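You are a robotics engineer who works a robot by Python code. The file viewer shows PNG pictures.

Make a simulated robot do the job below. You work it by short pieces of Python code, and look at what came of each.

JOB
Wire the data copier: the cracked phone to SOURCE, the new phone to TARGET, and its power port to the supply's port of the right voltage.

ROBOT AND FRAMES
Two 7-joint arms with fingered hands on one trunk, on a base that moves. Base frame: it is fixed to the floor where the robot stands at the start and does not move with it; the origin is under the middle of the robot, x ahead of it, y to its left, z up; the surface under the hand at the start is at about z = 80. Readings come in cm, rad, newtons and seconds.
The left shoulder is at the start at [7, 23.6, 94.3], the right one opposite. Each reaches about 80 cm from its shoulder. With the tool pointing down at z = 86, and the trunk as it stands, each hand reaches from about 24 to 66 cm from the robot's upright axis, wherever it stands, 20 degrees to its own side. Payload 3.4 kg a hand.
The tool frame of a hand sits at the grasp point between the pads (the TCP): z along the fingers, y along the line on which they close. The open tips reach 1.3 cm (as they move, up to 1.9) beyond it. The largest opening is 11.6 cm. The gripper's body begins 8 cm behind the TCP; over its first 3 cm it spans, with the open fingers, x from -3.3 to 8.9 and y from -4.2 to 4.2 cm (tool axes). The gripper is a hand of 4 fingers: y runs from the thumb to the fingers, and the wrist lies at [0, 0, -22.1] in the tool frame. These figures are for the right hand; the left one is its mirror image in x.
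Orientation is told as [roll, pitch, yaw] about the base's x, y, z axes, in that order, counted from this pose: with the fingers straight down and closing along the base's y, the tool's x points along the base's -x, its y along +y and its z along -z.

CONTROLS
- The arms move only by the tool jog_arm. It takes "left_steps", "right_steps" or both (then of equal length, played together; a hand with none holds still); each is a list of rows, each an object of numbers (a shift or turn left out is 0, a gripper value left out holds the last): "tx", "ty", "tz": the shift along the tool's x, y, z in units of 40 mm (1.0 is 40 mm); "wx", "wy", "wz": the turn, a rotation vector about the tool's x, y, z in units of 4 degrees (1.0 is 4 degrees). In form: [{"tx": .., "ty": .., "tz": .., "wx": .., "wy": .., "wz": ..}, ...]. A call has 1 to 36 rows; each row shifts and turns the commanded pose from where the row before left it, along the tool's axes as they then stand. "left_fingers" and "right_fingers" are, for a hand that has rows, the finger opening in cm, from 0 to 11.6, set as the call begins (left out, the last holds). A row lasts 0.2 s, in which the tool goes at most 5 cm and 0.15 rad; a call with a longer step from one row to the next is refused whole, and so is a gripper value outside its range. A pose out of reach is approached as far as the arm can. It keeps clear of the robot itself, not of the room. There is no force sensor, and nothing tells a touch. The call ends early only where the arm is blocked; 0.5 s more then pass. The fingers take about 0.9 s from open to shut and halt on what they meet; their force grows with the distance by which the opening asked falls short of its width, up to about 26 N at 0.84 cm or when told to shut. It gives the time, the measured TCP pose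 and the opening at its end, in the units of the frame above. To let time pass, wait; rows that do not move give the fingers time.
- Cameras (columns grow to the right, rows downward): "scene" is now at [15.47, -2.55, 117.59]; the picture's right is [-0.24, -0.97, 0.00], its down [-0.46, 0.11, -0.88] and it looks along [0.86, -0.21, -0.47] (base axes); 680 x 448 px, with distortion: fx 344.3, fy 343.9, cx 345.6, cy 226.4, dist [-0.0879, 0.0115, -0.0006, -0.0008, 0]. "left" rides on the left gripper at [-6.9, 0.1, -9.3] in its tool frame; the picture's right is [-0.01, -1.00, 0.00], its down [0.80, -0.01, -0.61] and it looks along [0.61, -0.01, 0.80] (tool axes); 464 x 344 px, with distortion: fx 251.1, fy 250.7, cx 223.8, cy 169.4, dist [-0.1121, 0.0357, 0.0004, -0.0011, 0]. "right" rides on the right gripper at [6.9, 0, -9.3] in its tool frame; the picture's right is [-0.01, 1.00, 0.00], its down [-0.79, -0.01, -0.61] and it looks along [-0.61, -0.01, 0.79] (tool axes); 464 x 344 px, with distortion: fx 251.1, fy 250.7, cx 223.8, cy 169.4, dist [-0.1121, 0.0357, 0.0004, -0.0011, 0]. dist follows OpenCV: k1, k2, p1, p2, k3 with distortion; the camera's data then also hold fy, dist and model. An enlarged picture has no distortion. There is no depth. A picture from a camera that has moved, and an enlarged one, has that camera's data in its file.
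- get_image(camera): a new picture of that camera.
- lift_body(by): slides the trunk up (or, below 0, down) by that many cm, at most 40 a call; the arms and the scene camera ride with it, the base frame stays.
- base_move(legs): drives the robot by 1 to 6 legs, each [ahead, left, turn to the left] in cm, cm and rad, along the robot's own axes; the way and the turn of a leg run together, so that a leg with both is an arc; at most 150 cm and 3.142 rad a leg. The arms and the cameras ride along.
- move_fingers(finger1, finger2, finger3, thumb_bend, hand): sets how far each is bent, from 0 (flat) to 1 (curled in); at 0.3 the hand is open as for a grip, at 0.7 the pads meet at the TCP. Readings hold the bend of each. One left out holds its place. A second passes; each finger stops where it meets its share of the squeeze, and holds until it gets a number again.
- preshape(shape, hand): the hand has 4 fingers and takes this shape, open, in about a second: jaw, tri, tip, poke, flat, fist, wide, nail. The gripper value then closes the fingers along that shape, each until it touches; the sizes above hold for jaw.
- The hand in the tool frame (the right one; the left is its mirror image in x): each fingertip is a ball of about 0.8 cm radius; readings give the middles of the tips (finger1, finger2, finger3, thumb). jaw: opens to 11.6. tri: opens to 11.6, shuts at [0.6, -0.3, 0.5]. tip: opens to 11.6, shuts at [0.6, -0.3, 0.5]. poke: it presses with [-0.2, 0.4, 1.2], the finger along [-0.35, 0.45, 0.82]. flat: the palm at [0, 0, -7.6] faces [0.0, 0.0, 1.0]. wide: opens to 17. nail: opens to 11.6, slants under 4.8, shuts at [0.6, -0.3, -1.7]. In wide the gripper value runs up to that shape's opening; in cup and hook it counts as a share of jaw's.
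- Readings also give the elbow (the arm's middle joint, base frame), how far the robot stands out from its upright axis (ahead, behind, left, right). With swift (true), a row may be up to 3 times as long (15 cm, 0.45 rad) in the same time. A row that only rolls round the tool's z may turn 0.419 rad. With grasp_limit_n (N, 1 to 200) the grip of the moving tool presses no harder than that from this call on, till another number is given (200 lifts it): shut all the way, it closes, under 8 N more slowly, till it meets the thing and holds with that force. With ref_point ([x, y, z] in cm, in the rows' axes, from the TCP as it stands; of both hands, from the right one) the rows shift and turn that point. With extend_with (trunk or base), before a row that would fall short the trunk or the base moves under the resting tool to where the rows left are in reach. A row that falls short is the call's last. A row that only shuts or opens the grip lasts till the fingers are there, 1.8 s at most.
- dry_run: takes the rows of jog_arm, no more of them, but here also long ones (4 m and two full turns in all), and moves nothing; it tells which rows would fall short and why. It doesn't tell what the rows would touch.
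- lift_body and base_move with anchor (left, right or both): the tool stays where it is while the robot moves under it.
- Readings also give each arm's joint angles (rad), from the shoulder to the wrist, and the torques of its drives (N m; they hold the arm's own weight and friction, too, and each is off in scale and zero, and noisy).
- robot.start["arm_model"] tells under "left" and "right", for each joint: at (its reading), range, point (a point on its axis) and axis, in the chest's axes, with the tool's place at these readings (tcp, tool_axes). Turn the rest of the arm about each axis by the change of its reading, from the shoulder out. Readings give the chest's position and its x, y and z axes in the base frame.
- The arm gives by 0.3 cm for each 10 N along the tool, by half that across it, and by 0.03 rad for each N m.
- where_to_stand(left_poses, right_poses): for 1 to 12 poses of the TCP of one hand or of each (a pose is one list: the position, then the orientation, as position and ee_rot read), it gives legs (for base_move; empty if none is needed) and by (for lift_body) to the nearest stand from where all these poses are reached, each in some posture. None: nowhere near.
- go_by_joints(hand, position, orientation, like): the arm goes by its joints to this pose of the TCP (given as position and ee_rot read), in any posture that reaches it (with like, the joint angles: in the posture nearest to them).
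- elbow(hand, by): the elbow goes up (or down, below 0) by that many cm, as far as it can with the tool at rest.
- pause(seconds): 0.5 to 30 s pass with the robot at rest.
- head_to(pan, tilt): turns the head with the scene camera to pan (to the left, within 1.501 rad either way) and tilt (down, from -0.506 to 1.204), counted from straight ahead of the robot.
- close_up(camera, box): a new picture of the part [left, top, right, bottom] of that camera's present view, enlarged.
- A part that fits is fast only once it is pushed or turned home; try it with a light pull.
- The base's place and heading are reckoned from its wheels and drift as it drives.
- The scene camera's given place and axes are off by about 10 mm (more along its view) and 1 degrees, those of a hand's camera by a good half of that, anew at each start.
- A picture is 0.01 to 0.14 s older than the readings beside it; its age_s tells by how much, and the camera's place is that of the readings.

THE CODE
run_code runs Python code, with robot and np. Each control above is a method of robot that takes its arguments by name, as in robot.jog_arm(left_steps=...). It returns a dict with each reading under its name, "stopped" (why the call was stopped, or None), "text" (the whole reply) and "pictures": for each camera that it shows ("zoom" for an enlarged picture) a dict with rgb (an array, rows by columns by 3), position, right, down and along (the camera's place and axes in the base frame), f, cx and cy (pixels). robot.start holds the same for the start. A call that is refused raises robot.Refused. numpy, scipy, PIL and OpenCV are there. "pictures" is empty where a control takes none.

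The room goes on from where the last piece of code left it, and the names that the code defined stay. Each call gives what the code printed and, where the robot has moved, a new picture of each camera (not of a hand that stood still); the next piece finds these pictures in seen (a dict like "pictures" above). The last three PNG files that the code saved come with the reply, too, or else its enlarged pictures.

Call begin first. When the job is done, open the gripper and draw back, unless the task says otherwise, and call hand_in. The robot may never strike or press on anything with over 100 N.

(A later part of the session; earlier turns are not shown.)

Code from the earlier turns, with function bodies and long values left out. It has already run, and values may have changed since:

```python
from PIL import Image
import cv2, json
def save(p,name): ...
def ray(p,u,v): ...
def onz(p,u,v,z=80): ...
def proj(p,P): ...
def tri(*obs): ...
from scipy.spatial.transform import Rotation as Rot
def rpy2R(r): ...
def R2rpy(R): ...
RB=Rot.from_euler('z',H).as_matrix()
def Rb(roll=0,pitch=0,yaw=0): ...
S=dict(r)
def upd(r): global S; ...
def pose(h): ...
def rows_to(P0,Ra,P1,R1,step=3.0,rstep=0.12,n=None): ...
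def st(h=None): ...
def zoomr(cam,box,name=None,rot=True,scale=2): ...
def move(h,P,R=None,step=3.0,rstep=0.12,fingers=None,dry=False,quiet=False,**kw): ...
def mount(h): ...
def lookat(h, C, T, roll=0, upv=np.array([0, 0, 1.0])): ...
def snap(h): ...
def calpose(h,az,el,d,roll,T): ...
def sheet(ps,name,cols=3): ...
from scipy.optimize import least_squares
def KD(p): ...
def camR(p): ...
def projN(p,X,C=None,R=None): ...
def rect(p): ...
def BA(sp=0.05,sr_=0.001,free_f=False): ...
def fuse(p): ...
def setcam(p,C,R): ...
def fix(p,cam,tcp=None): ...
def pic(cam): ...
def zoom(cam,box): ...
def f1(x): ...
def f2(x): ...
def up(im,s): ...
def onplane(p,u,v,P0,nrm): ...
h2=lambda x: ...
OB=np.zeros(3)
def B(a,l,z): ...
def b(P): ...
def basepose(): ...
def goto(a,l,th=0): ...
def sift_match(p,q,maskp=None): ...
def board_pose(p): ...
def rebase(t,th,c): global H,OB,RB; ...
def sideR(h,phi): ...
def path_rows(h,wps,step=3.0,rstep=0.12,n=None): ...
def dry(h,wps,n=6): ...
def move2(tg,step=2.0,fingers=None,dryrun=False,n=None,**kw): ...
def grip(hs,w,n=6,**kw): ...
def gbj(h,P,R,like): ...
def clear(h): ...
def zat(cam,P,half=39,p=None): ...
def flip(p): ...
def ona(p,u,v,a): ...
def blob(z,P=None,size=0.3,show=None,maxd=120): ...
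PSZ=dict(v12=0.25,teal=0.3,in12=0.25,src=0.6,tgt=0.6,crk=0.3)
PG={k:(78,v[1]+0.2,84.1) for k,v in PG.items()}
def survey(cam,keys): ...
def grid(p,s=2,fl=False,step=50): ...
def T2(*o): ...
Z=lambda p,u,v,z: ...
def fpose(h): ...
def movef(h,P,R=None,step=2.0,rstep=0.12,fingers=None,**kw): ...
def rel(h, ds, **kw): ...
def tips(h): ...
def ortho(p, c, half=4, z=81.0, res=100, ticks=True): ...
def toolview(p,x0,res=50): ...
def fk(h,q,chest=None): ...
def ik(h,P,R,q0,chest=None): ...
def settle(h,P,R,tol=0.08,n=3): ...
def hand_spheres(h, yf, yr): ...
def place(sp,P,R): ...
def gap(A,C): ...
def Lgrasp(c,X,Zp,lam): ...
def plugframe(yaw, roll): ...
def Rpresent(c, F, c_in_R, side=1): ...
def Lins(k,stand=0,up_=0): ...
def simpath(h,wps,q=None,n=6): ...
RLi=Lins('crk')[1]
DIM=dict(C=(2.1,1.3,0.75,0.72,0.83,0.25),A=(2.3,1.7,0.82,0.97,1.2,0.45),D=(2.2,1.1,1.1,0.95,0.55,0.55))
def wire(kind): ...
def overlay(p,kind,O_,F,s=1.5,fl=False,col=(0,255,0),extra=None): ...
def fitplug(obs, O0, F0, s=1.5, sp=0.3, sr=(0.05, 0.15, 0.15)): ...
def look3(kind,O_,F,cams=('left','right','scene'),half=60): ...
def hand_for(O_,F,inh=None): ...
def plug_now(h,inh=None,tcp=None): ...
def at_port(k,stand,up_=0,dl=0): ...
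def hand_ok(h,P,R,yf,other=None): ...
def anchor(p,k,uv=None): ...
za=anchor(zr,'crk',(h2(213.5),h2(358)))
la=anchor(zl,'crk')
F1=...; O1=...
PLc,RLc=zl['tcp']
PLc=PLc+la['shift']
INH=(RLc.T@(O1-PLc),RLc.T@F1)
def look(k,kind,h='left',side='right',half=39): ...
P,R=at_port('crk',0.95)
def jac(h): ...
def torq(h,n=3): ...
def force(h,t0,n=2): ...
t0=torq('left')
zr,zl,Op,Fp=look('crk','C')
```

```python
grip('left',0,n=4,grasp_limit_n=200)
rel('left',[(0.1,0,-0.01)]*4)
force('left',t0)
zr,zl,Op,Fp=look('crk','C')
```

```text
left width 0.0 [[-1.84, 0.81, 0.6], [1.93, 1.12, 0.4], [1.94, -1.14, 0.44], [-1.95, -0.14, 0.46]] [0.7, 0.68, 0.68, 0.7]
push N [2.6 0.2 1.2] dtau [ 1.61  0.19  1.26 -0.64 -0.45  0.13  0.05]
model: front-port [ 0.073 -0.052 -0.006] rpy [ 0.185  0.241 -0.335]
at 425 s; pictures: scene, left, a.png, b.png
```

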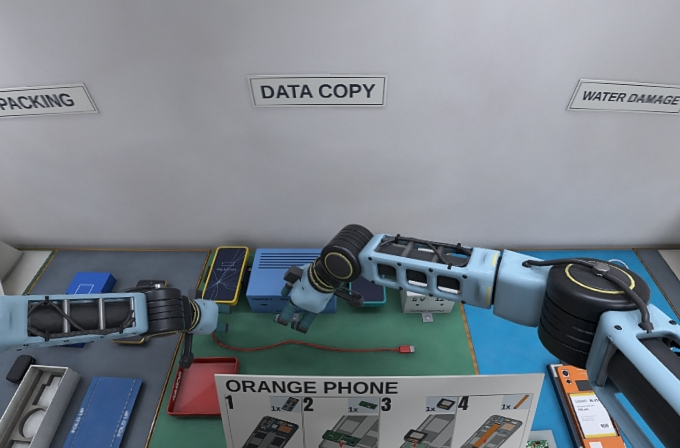

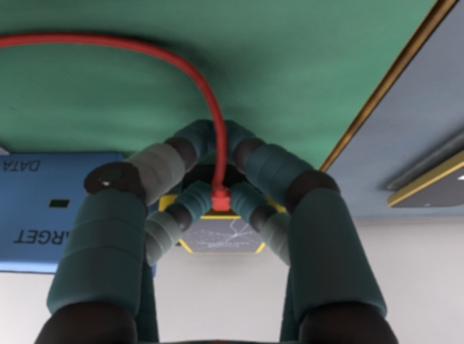

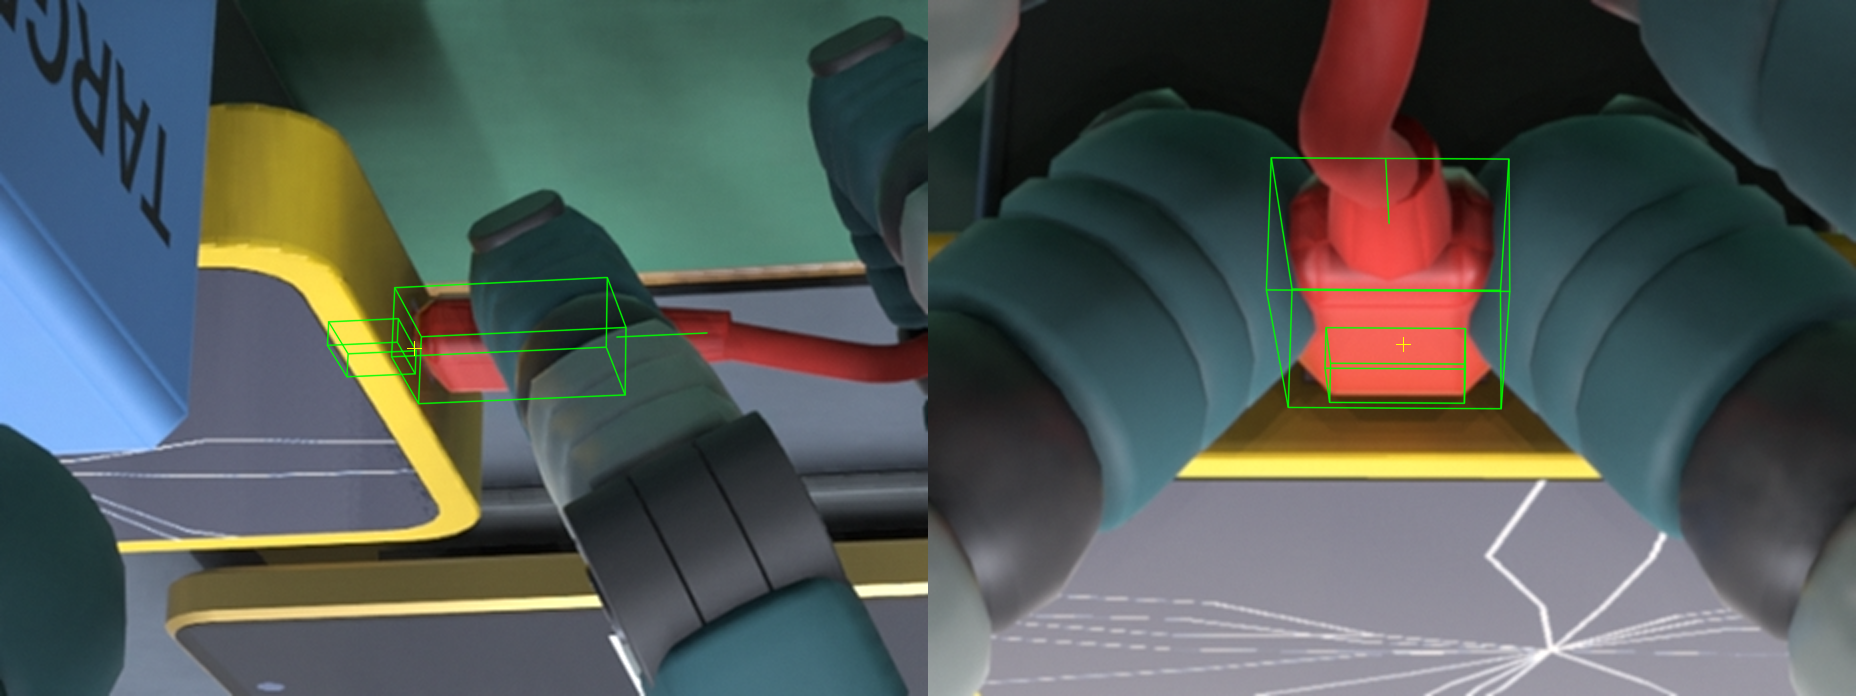

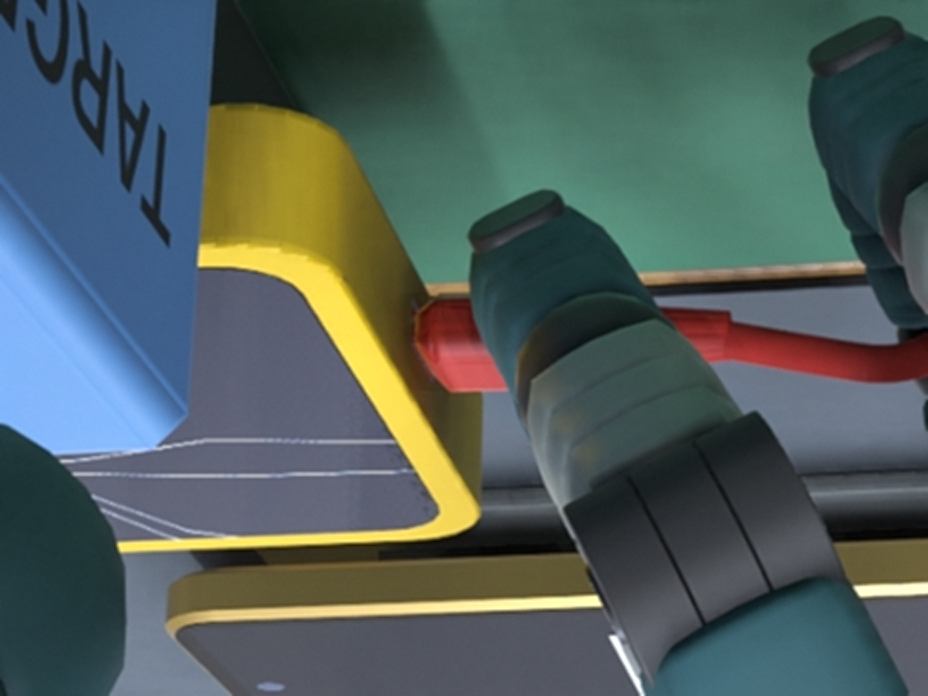

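```python
ims=[]
def side(k,cam='right'):
    z=zat(cam,B(*PG[k])-RB[:,0]*0.8,half=39);return z
rel('left',[(0.08,0,0)]*3)
force('left',t0);ims.append(side('crk'));print(b(plug_now('left')[0])-PG['crk'])
for i in range(3):
    rel('left',[(-0.1,0,0)]*3)
    force('left',t0);ims.append(side('crk'));print(b(plug_now('left')[0])-PG['crk'])
sheet([up(i['rgb'],1.5) for i in ims],'a.png',2)
```

```text
push N [ 7.5  0.2 -0.1] dtau [ 3.21 -0.2   2.88 -1.85 -0.94  0.28 -0.01]
[ 0.187 -0.068 -0.012]
push N [-0.1 -0.   0.3] dtau [ 0.29 -0.09 -0.11 -0.01  0.05  0.03  0.02]
[-0.041 -0.049  0.042]
push N [-7.9  1.9  1.8] dtau [-2.29  1.23 -3.19  1.    0.94 -0.61  0.06]
[-0.033 -0.09  -0.128]
push N [-14.    1.    3.3] dtau [-4.47  1.1  -4.59  2.8   1.7  -0.6  -0.  ]
[-0.118 -0.048 -0.032]
at 433 s; pictures: scene, a.png
```

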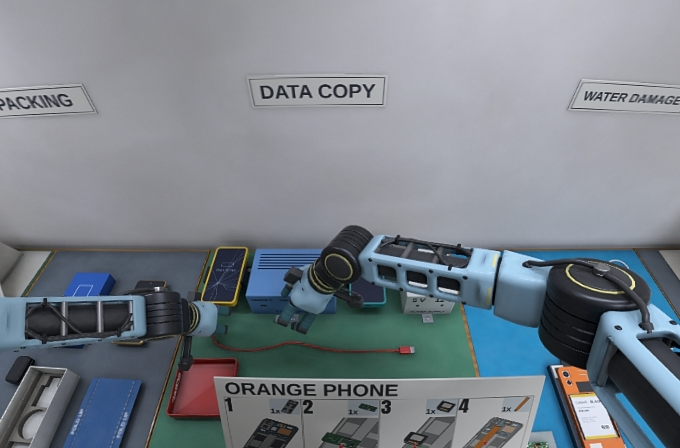

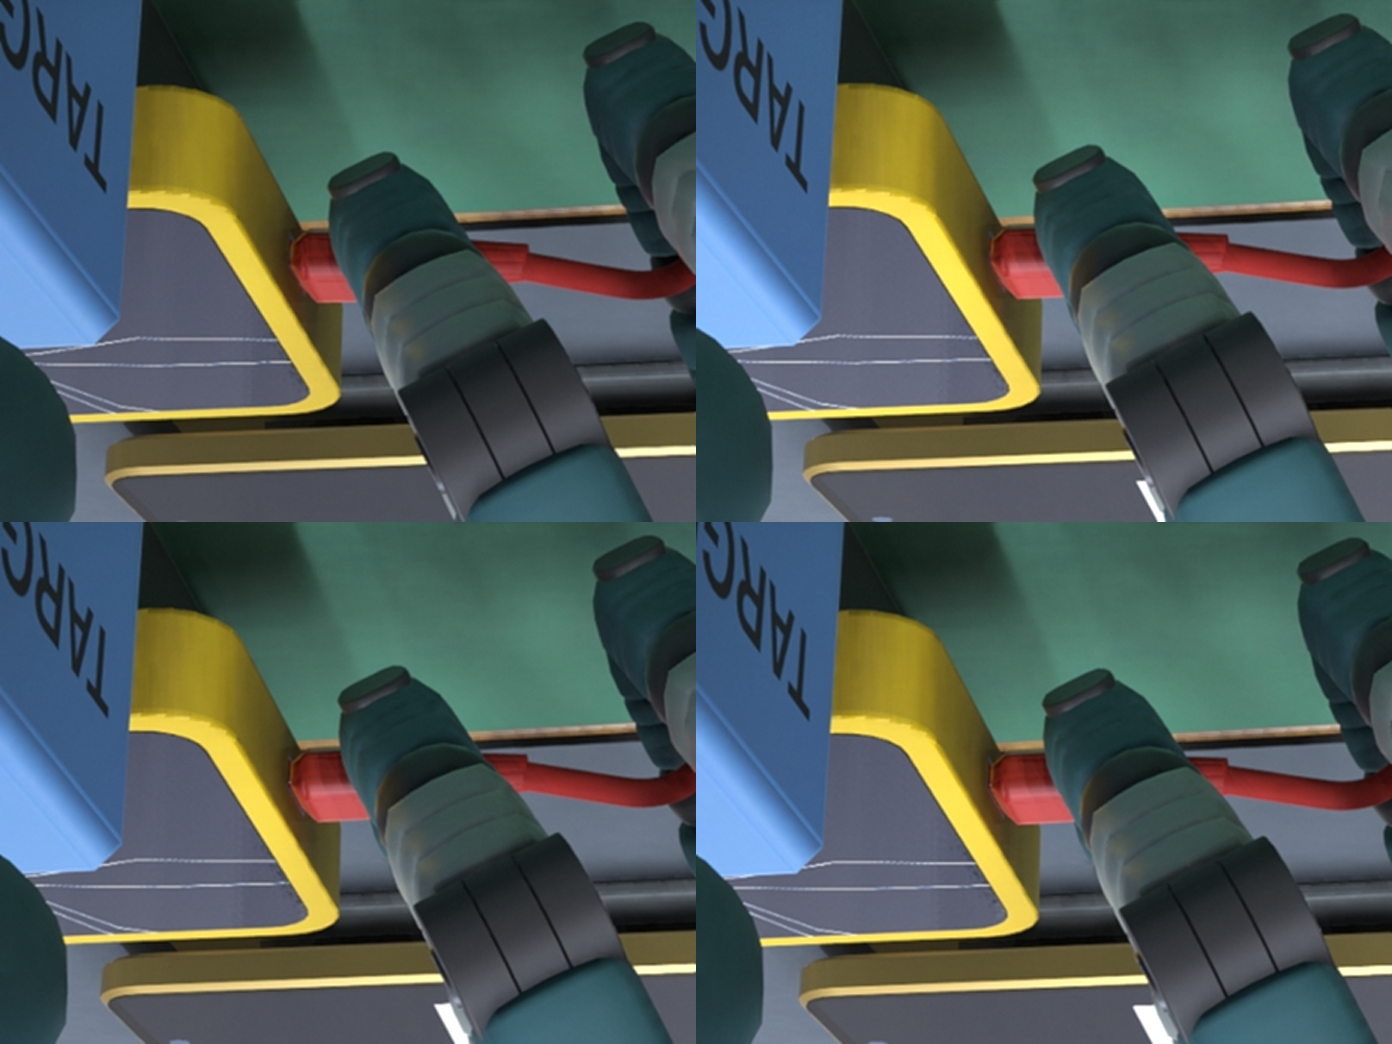

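```python
rel('left',[(0.1,0,0)]*5)
force('left',t0)
grip('left',2.4,n=5)
P,R=fpose('left')
movef('left',P-1.5*R[:,2]+[0,0,1],R,step=0.5)
movef('left',P-3*R[:,2]+[0,0,8],R,step=1.5)
upd(robot.pause(seconds=0.5))
a1=side('crk')
move('left',B(72,108,108),RLi,step=2)
P,R=pose('right');move('right',P+RB@[0,-8,10],R,step=2)
move('right',B(72,68,98),Rb(0,0,80),step=2)
upd(robot.pause(seconds=0.5))
p=pic('scene');a2=zoom('scene',[170,230,480,420])
sheet([up(a1['rgb'],1.3),a2['rgb']],'a.png',2)
Image.fromarray(ortho(a2,(70,68),10,80.6,res=35)).save('b.png')
```

```text
push N [-2.9 -0.2  0.9] dtau [-0.61 -0.15 -1.14  0.77  0.31 -0.07  0.03]
left width 2.44 [[-1.89, 2.04, 0.52], [1.94, 2.13, 0.52], [1.87, -2.05, 0.47], [-1.86, -2.02, 0.38]] [0.62, 0.61, 0.62, 0.61]
at 448 s; pictures: scene, right, left, a.png, b.png
```

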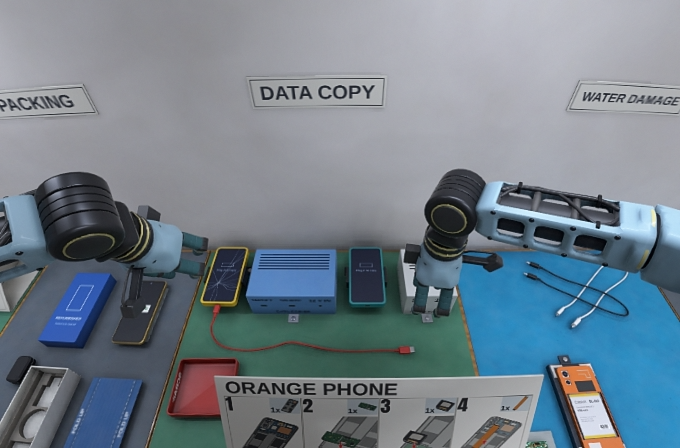

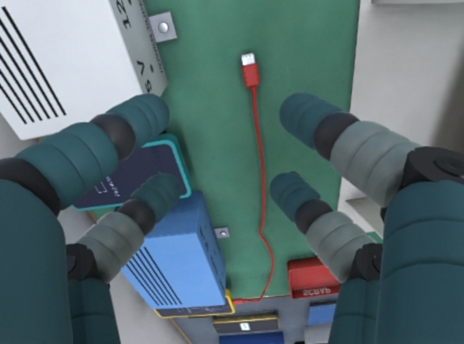

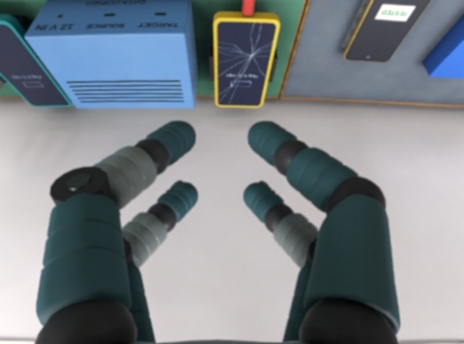

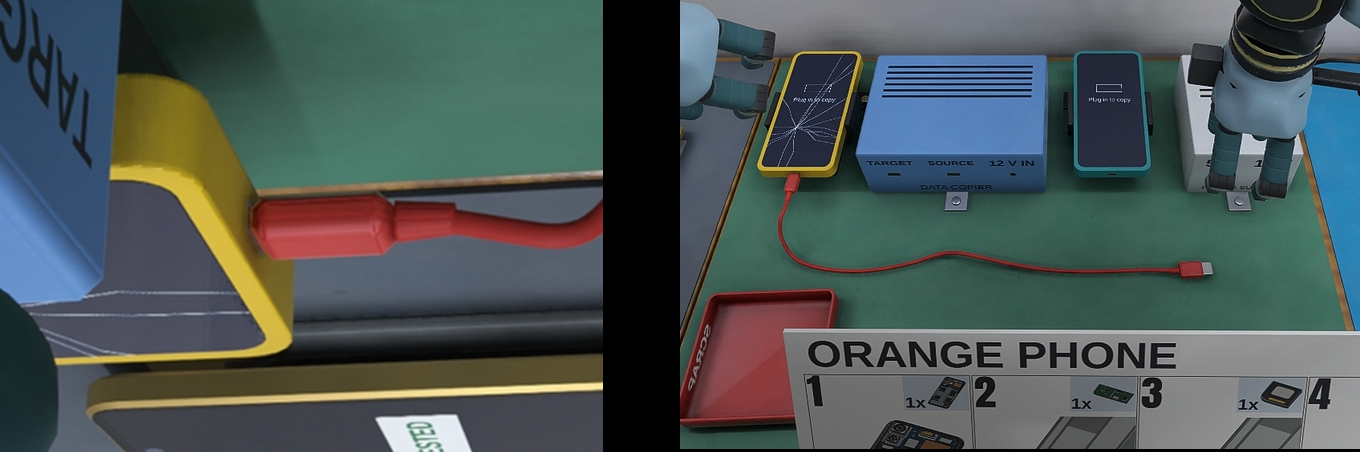

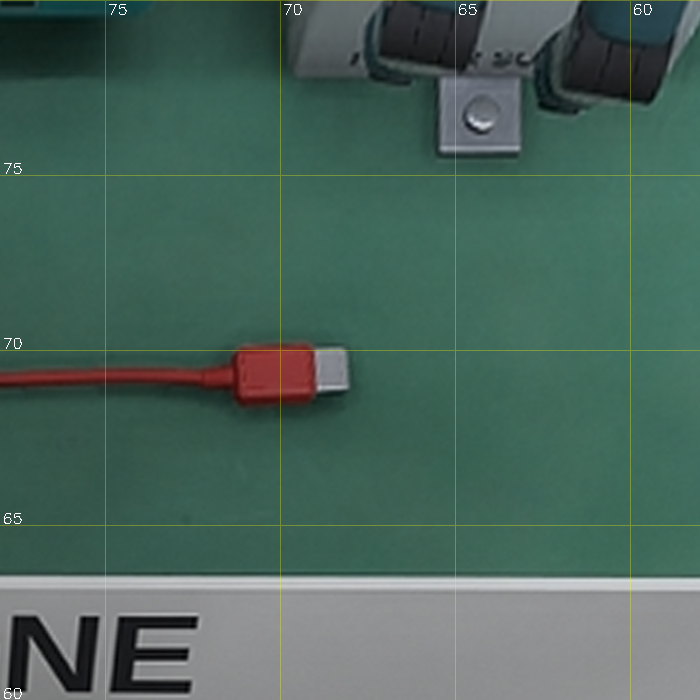

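```python
move('right',B(72,46,108),Rb(0,0,60),step=2)
Rl=Rb(0,0,92)
wL=[(B(72,96,108),Rb(0,10,150)),(B(70,78,100),Rl),(B(69.3,72.4,85),Rl),(B(69.3,72.4,81.4),Rl)]
q=simpath('left',wL);dry('left',wL)
simpath('left',[(B(70,80,88),Rb(0,0,130)),(B(72,94.3,86),Rb(0,0,180)),(B(74.7,94.3,84.5),Rb(0,0,180))],q)
print(hand_ok('left',*wL[-1],2.4),hand_ok('left',B(74.7,94.3,84.5),Rb(0,0,180),1.4))
```

```text
left [ 72.  96. 108.] q [ 1.77  0.8  -1.82  1.91  1.57 -1.28 -0.99] err 0.0 board 17.5 elbow [ 52. 123. 134.]
left [ 70.  78. 100.] q [ 1.57  0.09 -1.82  1.38  1.62 -1.32 -1.83] err 0.0 board 15.7 elbow [ 59. 105. 129.]
left [69.3 72.4 85. ] q [ 1.22 -0.26 -1.96  0.79  1.52 -1.13 -1.98] err 0.0 board 10.7 elbow [ 55.  96. 120.]
left [69.3 72.4 81.4] q [ 1.1  -0.36 -1.98  0.55  1.52 -1.08 -2.09] err 0.0 board 7.8 elbow [ 53.  94. 118.]
left every row is in reach
left [70. 80. 88.] q [ 1.35  0.07 -1.95  1.22  1.49 -1.13 -1.22] err 0.0 board 9.2 elbow [ 58. 105. 123.]
left [72.  94.3 86. ] q [ 1.36  0.46 -1.99  1.41  1.44 -1.05 -0.54] err 0.0 board 14.1 elbow [ 56. 115. 124.]
left [74.7 94.3 84.5] q [ 1.31  0.38 -1.96  1.22  1.49 -1.04 -0.66] err 0.0 board 14.5 elbow [ 57. 113. 122.]
{'table': -0.0, 'supply': 2.9, 'teal': 3.0} {'table': 3.0, 'copier': 0.2}
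at 452 s; pictures: scene, right
```

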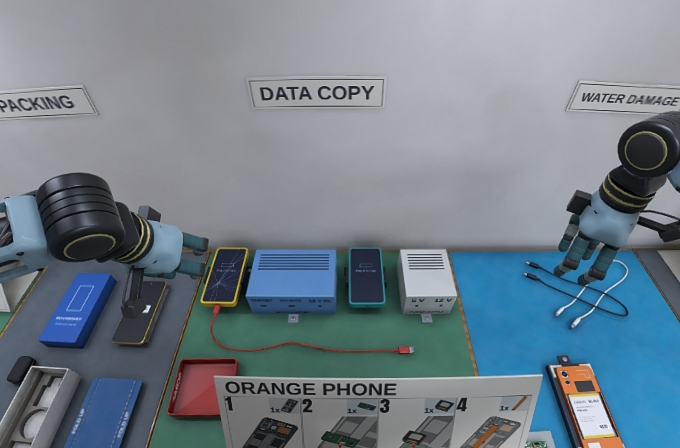

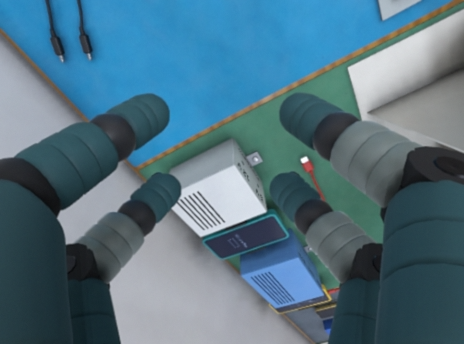

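```python
for P,R in wL[:3]:
    move('left',P,R,step=2,fingers=3.2);print(clear('left'))
upd(robot.pause(seconds=0.5))
z=zat('left',B(69.3,70,80.8),half=45)
Image.fromarray(ortho(z,(69.3,70.3),3,80.9)).save('a.png')
st('left')
```

```text
18.7
15.6
10.7
left bench [69.551 72.491 84.99 ] rpy [-0.172 -0.115 92.111] w 3.21 q [ 1.213 -0.248 -1.953  0.808  1.499 -1.122 -1.962] elbow [ 54.799  96.271 120.32 ]
base [24.258 82.028] -0.004 chest z 130.5 t 459.8
at 460 s; pictures: scene, left, a.png
```

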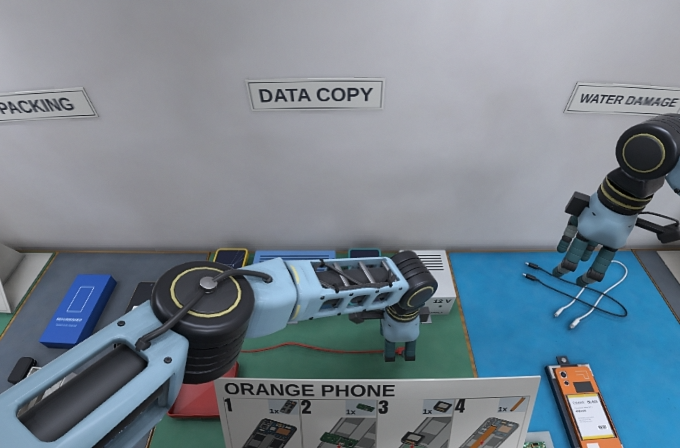

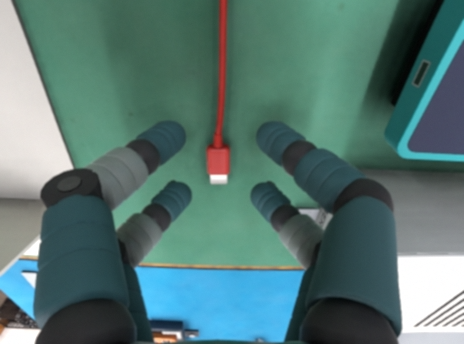

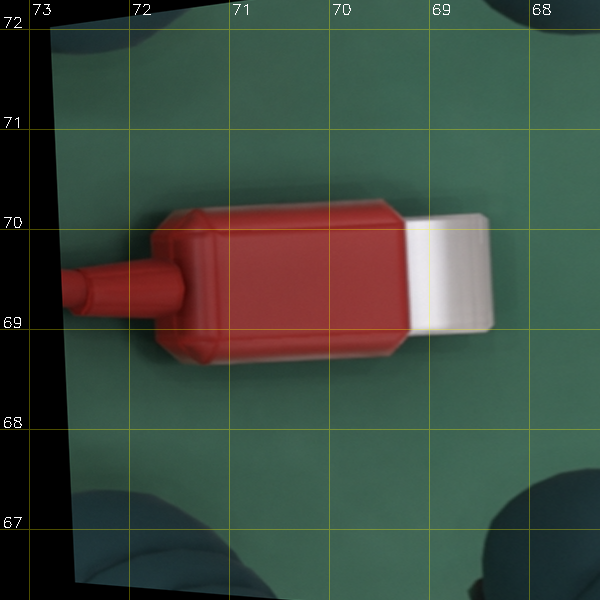

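```python
DIM['A']=(2.25,1.6,0.8,0.95,1.2,0.45)
FL=np.array([1.9,0,0.48])
R=Rb(0,0,92.5);P=B(69.48,70.75,81.0)-R@FL
movef('left',P+[0,0,1.0],R,step=0.6,fingers=2.6);settle('left',P+[0,0,1.0],R,n=2)
t0=torq('left',2)
movef('left',P+[0,0,0.2],R,step=0.25);force('left',t0);print(tips('left')[1:3],clear('left'))
for i in range(3):
    rel('left',[(0,0,-0.06)]*2);F=force('left',t0);print(tips('left')[1:3])
    if F[2]<-3.5: break
a1=flip(zat('left',B(69.5,70.5,80.7),half=60))
sheet([up(a1,1.5)],'a.png',1)
```

```text
left err [-0.068 -0.022 -0.128] [-0.23  -0.021 -0.111]
push N [-0.5 -0.   0.6] dtau [ 0.05 -0.01  0.1   0.52 -0.02 -0.04 -0.02]
[[67.505 70.568 81.335]
 [71.74  70.768 81.428]] 8.4
push N [-0.4 -0.1 -0.9] dtau [-0.38 -0.21 -0.58  0.35 -0.03 -0.02  0.02]
[[67.577 70.656 81.084]
 [71.813 70.849 81.174]]
push N [-0.6  0.1  0.4] dtau [ 0.1   0.17 -0.38  0.74 -0.   -0.06  0.01]
[[67.576 70.665 81.005]
 [71.811 70.864 81.097]]
push N [ 0.2  0.9 -1.6] dtau [-0.35  0.99 -0.74  0.   -0.16 -0.12 -0.02]
[[67.583 70.745 80.911]
 [71.819 70.946 81.003]]
at 473 s; pictures: scene, left, a.png
```

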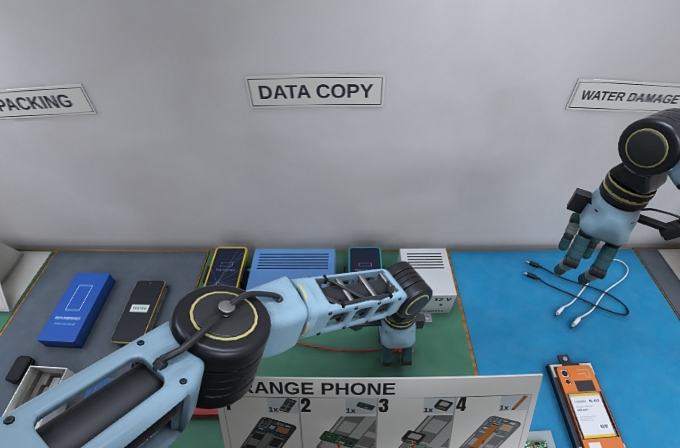

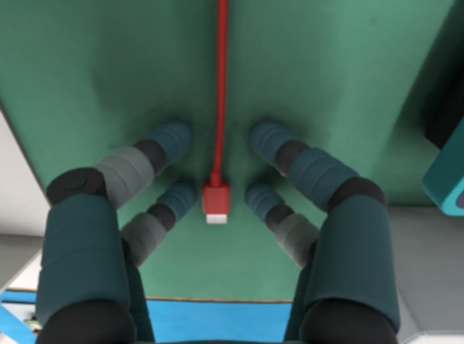

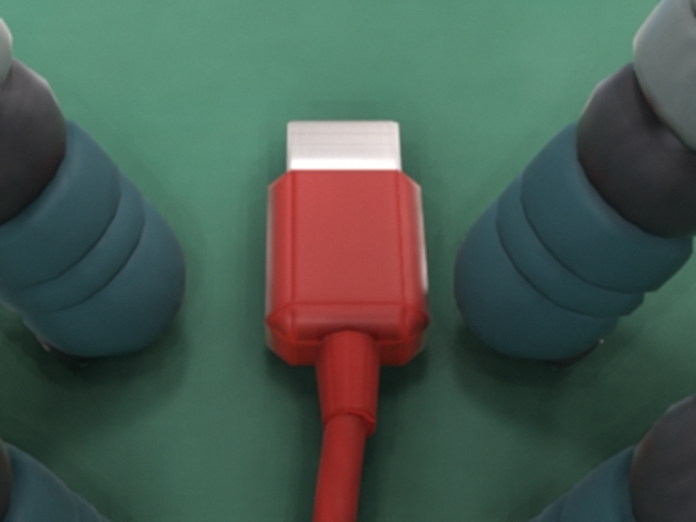

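```python
rel('left',[(-0.11,-0.04,0.0)]*2+[(0,0,-0.06)]*2);force('left',t0);print(tips('left')[1:3])
ims=[flip(zat('left',B(69.5,70.5,80.7),half=60))]
grip('left',0,n=8,grasp_limit_n=10)
force('left',t0)
ims.append(flip(zat('left',B(69.5,70.5,80.7),half=60)))
rel('left',[(0,0,0.3)]*10);upd(robot.pause(seconds=0.5))
ims.append(flip(zat('left',B(69.5,70.5,83.7),half=60)))
sheet([up(i,1.3) for i in ims],'a.png',3)
print(S['left_fingertips'])
```

```text
push N [-0.4 -0.  -0.6] dtau [-0.37 -0.05 -0.24  0.22  0.04 -0.03 -0.02]
[[67.238 70.679 80.863]
 [71.447 70.774 80.884]]
left width 0.4 [[-1.86, 0.51, 0.43], [1.99, 1.39, 0.41], [1.89, -1.32, 0.36], [-1.79, -0.59, 0.42]] [0.71, 0.66, 0.67, 0.72]
push N [ 0.1 -0.8 -1.8] dtau [-0.56 -0.25 -0.3   0.25  0.    0.16  0.03]
[[-1.86, 0.51, 0.43], [1.99, 1.39, 0.41], [1.89, -1.32, 0.36], [-1.79, -0.59, 0.42]]
at 481 s; pictures: scene, left, a.png
```

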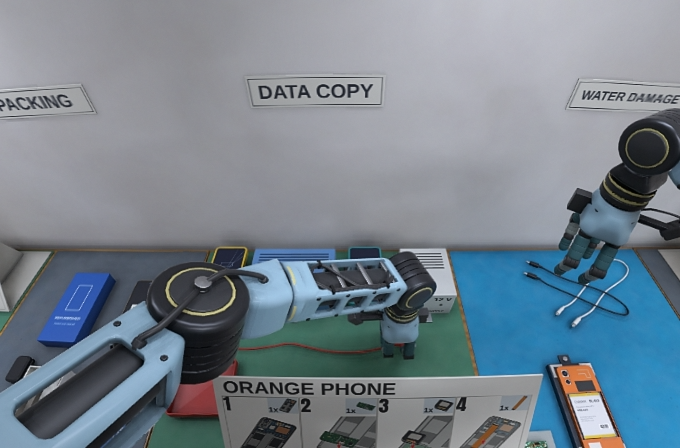

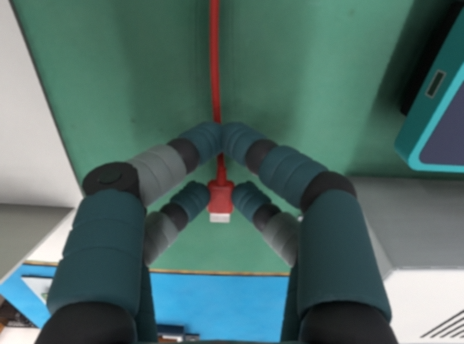

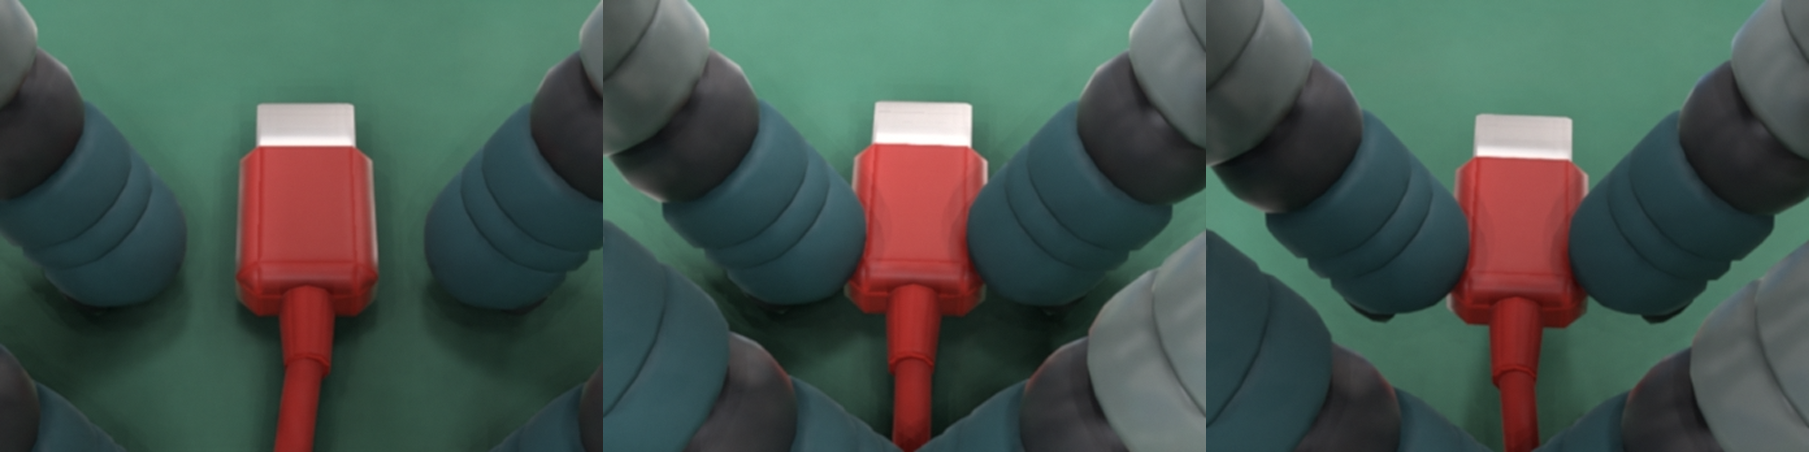

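```python
INH=(np.array([3.4,0.0,0.72]),np.diag([1.,-1,-1]))
grip('left',0,n=4,grasp_limit_n=18)
Op,Fp=plug_now('left');a0=overlay(zat('left',Op-Fp[:,0],half=60),'A',Op,Fp,s=1.3,fl=True)
ims=[a0]
for P,R in [(B(70,80,89),Rb(0,0,125)),(B(70.5,89,89),Rb(0,0,165)),at_port('src',3,2),at_port('src',3,0)]:
    move('left',P,R,step=1.5,rstep=0.08);ims.append(zoom('scene',[150,200,500,420])['rgb'])
sheet(ims,'a.png',3)
Tg=B(76,94.3,84)
Lsp=place(hand_spheres('left',1.4,0.6),*pose('left'))
PRv,RRv=lookat('right',B(72,70,93),Tg);print(b(PRv),hand_ok('right',PRv,RRv,2.8,Lsp))
simpath('right',[(PRv+RB@[0,-8,8],RRv),(PRv,RRv)])
```

```text
left width 0.0 [[-1.87, 0.58, 0.63], [1.9, 0.59, 0.45], [1.89, -0.57, 0.44], [-1.82, -0.52, 0.49]] [0.7, 0.71, 0.71, 0.7]
[73.47  78.979 89.329] {'copier': 4.4, 'supply': 4.5, 'teal': 2.6}
right [73.5 71.  97.3] q [ 1.24  0.88 -1.57  1.69  1.72 -0.89 -2.33] err 0.0 board 16.2 elbow [ 50.  39. 123.]
right [73.5 79.  89.3] q [ 1.13  0.59 -1.65  1.48  1.59 -0.74 -2.24] err 0.0 board 10.6 elbow [ 53.  45. 119.]
at 490 s; pictures: scene, left
```

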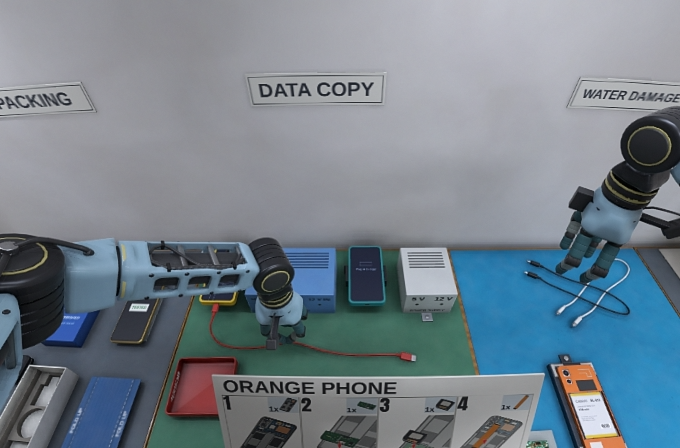

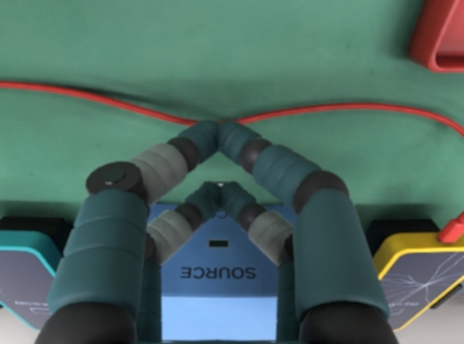

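```python
move('left',B(72,94,90),Rb(0,0,180),step=1.5,fingers=3.0)
move('left',B(70,82,92),Rb(0,0,125),step=2)
move('left',B(68.3,72.0,85),Rb(0,0,88),step=2);upd(robot.pause(seconds=0.5));print(clear('left'))
z=zat('left',B(68,69.5,80.8),half=50)
Image.fromarray(ortho(z,(68,69.8),3,80.7)).save('a.png')
```

```text
10.5
at 496 s; pictures: scene, left, a.png
```

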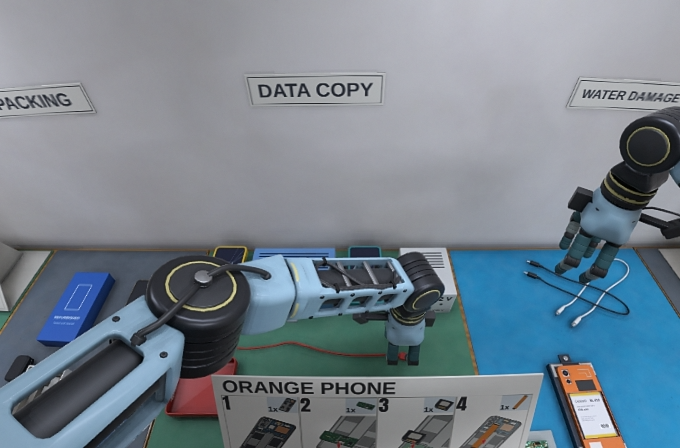

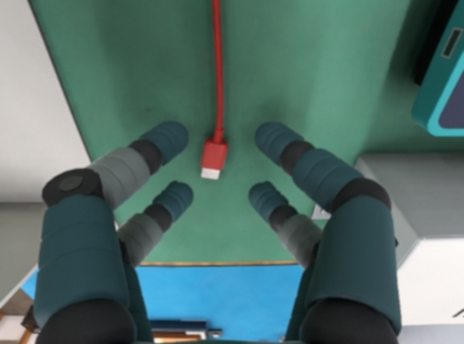

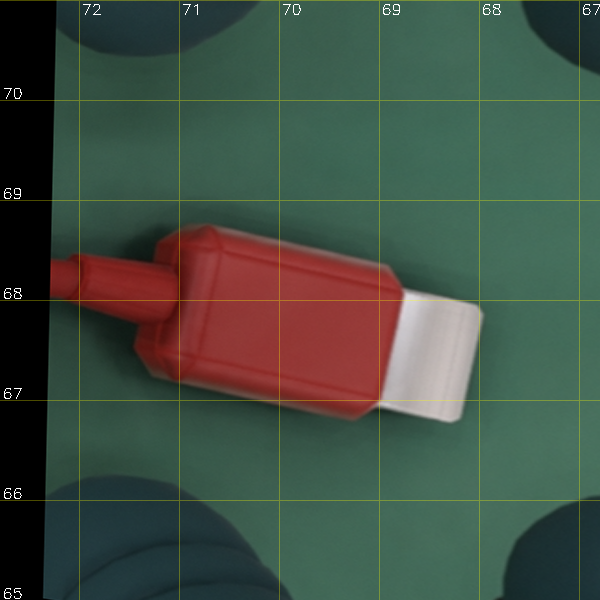

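```python
def flatframe(deg): return plugframe(deg,0)
F=flatframe(-103)
P,R=Lgrasp(B(67.9,70.46,80.95),F[:,0],F[:,2],-3)
movef('left',P+[0,0,1.0],R,step=0.6,fingers=2.4);settle('left',P+[0,0,1.0],R,n=2)
t0=torq('left',2)
movef('left',P+[0,0,0.1],R,step=0.25);settle('left',P+[0,0,0.05],R,n=1);force('left',t0);print(tips('left')[1:3],clear('left'))
ims=[flip(zat('left',B(67.9,70.3,80.7),half=50))]
grip('left',0,n=8,grasp_limit_n=3)
ims.append(flip(zat('left',B(67.9,70.3,80.7),half=50)))
for i in range(4):
    rel('left',[(0,0,-0.1)]*2);F_=force('left',t0);print(tips('left')[1:3].ravel(),b(fpose('left')[0]),clear('left'))
    if F_[2]<-10: break
ims.append(flip(zat('left',B(67.9,70.3,80.7),half=50)))
sheet([up(i,1.3) for i in ims],'a.png',3)
```

```text
left err [-0.012  0.006  0.005] [-0.031 -0.055 -0.019]
left err [-0.011  0.06  -0.016] [-0.075  0.015  0.069]
push N [-0.3 -0.1  0.6] dtau [ 0.13 -0.22  0.07  0.17  0.05 -0.    0.02]
[[65.947 71.01  80.983]
 [69.903 70.097 80.883]] 7.7
left width 0.18 [[-2.01, 0.66, 0.5], [1.9, 1.36, 0.46], [1.87, -1.44, 0.5], [-1.91, -0.6, 0.39]] [0.71, 0.66, 0.66, 0.7]
push N [-0.8 -1.  -2.6] dtau [-1.12 -0.23 -0.48  0.76  0.24  0.18  0.  ]
[66.581 70.848 80.917 69.233 70.243 80.889] [68.248 72.365 81.479] 7.6
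push N [ 1.  -1.3 -6.4] dtau [-1.75  0.39 -1.16  0.02 -0.01  0.42  0.03]
[66.627 70.84  80.945 69.314 70.209 80.893] [68.328 72.331 81.481] 7.5
push N [ 1.1 -0.7 -9.9] dtau [-2.96  1.38 -1.9   0.05 -0.14  0.34  0.04]
[66.628 70.795 80.947 69.261 70.152 80.983] [68.331 72.289 81.471] 7.5
push N [  1.2  -0.6 -11. ] dtau [-3.25  1.42 -2.4  -0.07 -0.16  0.33  0.07]
[66.628 70.795 80.947 69.261 70.152 80.982] [68.331 72.289 81.471] 7.5
at 513 s; pictures: scene, left, a.png
```

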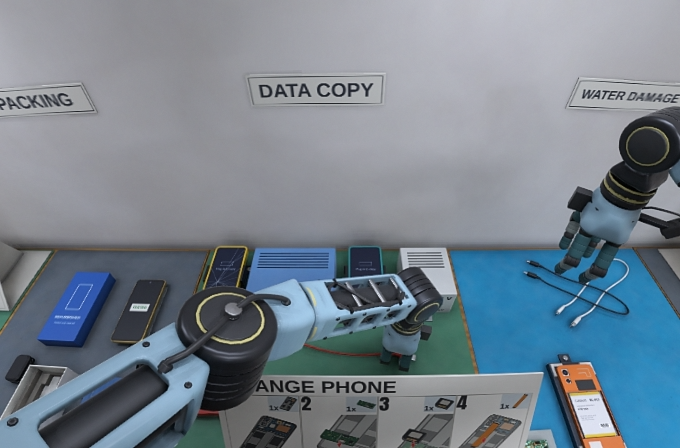

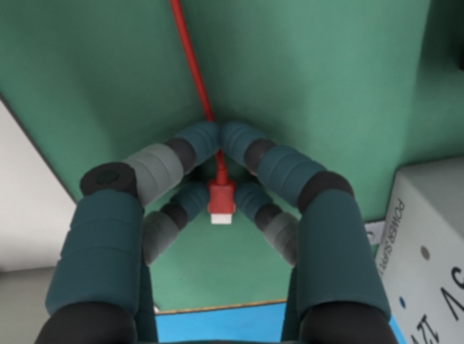

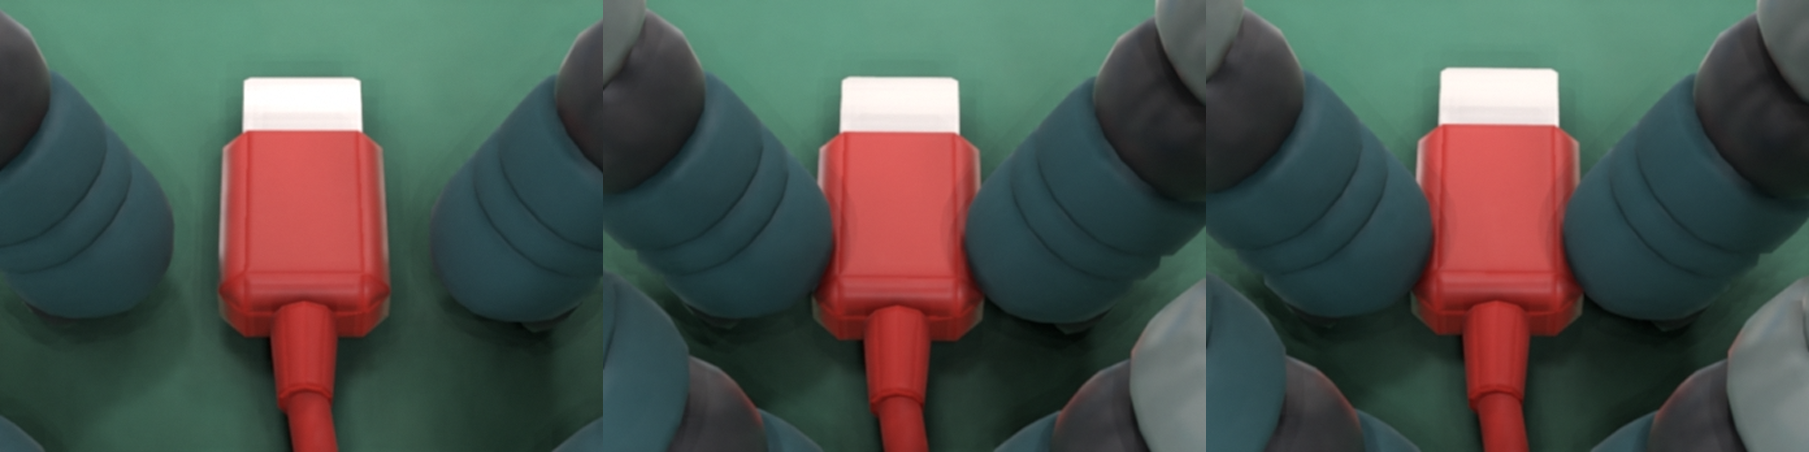

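```python
rel('left',[(0,0,0.15)]*5)
grip('left',2.6,n=4)
rel('left',[(0,0,0.8)]*7)
upd(robot.preshape(shape='nail',hand='left'))
grip('left',2.6,n=7)
Pn,Rn=Lgrasp(B(67.9,70.46,84),F[:,0],F[:,2],-2)
FN=np.array([1.9,0,-1.7])
Pn=B(67.9,70.46,83.5)-Rn@FN
move('left',Pn,Rn,step=1);upd(robot.pause(seconds=0.5));print(clear('left'))
z=zat('left',B(68,69.5,80.8),half=60)
Image.fromarray(ortho(z,(68,69.8),3,80.7)).save('a.png')
st('left')
simpath('left',[(Pn-[0,0,2.6],Rn)])
```

```text
left width 2.5 [[-1.89, 2.13, 0.48], [1.95, 2.17, 0.43], [1.89, -2.14, 0.48], [-1.82, -2.07, 0.53]] [0.61, 0.61, 0.61, 0.62]
left width 2.6 [[-1.89, 2.14, -1.81], [1.87, 2.1, -1.67], [1.8, -2.13, -1.77], [-1.85, -2.06, -1.62]] [0.65, 0.65, 0.65, 0.48]
8.1
left bench [68.703 72.412 81.92 ] rpy [ 0.229 -2.063 76.87 ] w 2.6 q [ 1.136 -0.309 -1.96   0.695  1.452 -1.129 -2.248] elbow [ 53.659  94.623 118.05 ]
base [24.258 82.028] -0.004 chest z 129.69 t 523.8
left [68.3 72.4 79.3] q [ 1.04 -0.4  -1.97  0.47  1.45 -1.09 -2.36] err 0.0 board 5.6 elbow [ 52.  92. 116.]
at 524 s; pictures: scene, left, a.png
```

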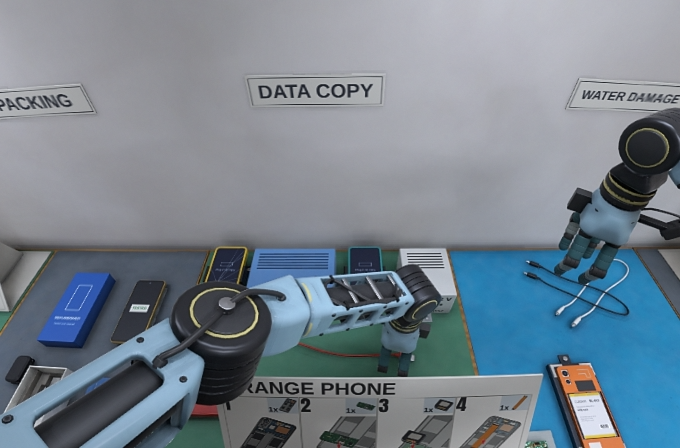

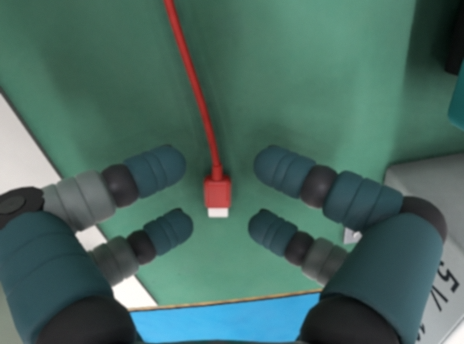

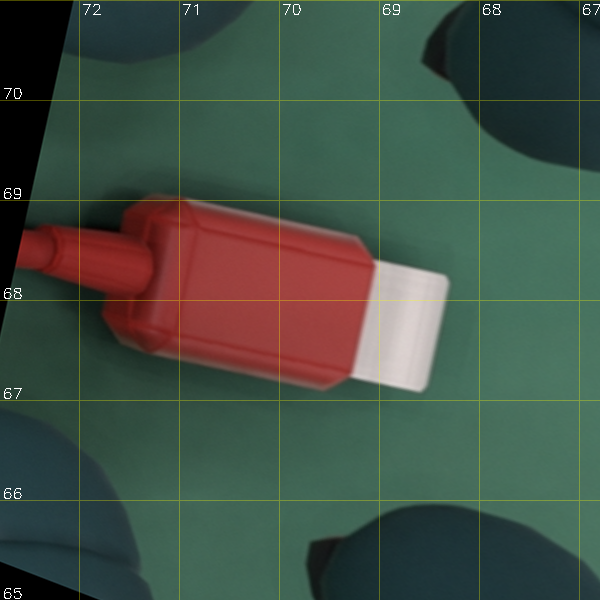

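```python
move('left',B(68,82,104),Rb(0,0,130),step=2)
move('right',B(68,48,110),Rb(0,0,20),step=2)
ps_before=pic('scene')
goto(29,74)
st()
def relocate(views,keys):
    # views: list of (hand,P,R); fits the bench frame's shift and turn to the port sightings
    obs=[];ims=[]
    for h,P,R in views:
        if P is not None: move(h,P,R,step=2)
        upd(robot.pause(seconds=0.5));p=pic(h)
        for k in keys:
            Q=B(*PG[k]);u,v=projN(p,Q)[0]
            if not(135<u<325 and 30<v<310): continue
            z=zat(h,Q,p=p);c=blob(z,Q,PSZ[k]*abs((Q-z['position'])@RB[:,0])/np.linalg.norm(Q-z['position']),maxd=150)
            im=z['rgb'].copy()
            if c is not None: obs.append((k,z,c));cv2.polylines(im,[z['cn']],True,(255,0,0),2)
            ims.append(cv2.resize(im[::-1,::-1],None,fx=.5,fy=.5))
    sheet(ims,'a.png',5)
    return obs
def fitframe(obs,apply=True):
    c=np.array([78,85,84.05])
    def f(x):
        o=[]
        for k,z,uv in obs:
            X=Rot.from_euler('z',x[2]).apply(np.array(PG[k])-c)+c+[x[0],x[1],0];X=RB@X+OB
            o+=list((projN(z,X)[0]-uv)*np.linalg.norm(X-z['position'])/z['f'])
        return np.r_[o,x[2]*2]
    s=least_squares(f,np.zeros(3),loss='soft_l1',f_scale=0.1);print('frame shift',s.x[:2],np.degrees(s.x[2]),'res',s.fun.round(2),[o[0] for o in obs])
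    if apply: rebase(s.x[:2],s.x[2],c)
obs=relocate([('left',B(73,96,100),Rb(0,0,170)),('left',B(73,97,88),Rb(0,8,180)),('left',B(73,90,88),Rb(0,8,180)),('left',B(73,80,88),Rb(0,8,180))],['tgt','src','in12','teal'])
fitframe(obs,False)
```

```text
base (array([28.983, 73.945]), np.float64(0.0016426428873107524))
left bench [ 72.533  73.91  104.11 ] rpy [ -0.229   0.172 130.327] w 2.6 q [ 1.658  0.283 -1.775  1.658  1.634 -1.384 -1.077] elbow [ 63.402 102.537 131.72 ]
right bench [ 73.013  40.525 110.37 ] rpy [-0.172 -0.115 19.918] w 3.9 q [ 1.607  1.281 -1.532  1.918  1.599 -1.635 -1.283] elbow [ 46.553  24.925 130.52 ]
base [28.983 73.945] 0.002 chest z 129.93 t 531.3
frame shift [-0.019 -0.106] -0.20184456155192065 res [-0.05  0.01 -0.05 -0.02  1.56 -1.38  0.42  0.02 -0.36  0.04  0.01  0.1
 -0.03  0.01 -0.01] ['tgt', 'src', 'in12', 'tgt', 'src', 'in12', 'teal']
at 541 s; pictures: scene, right, left, a.png
```

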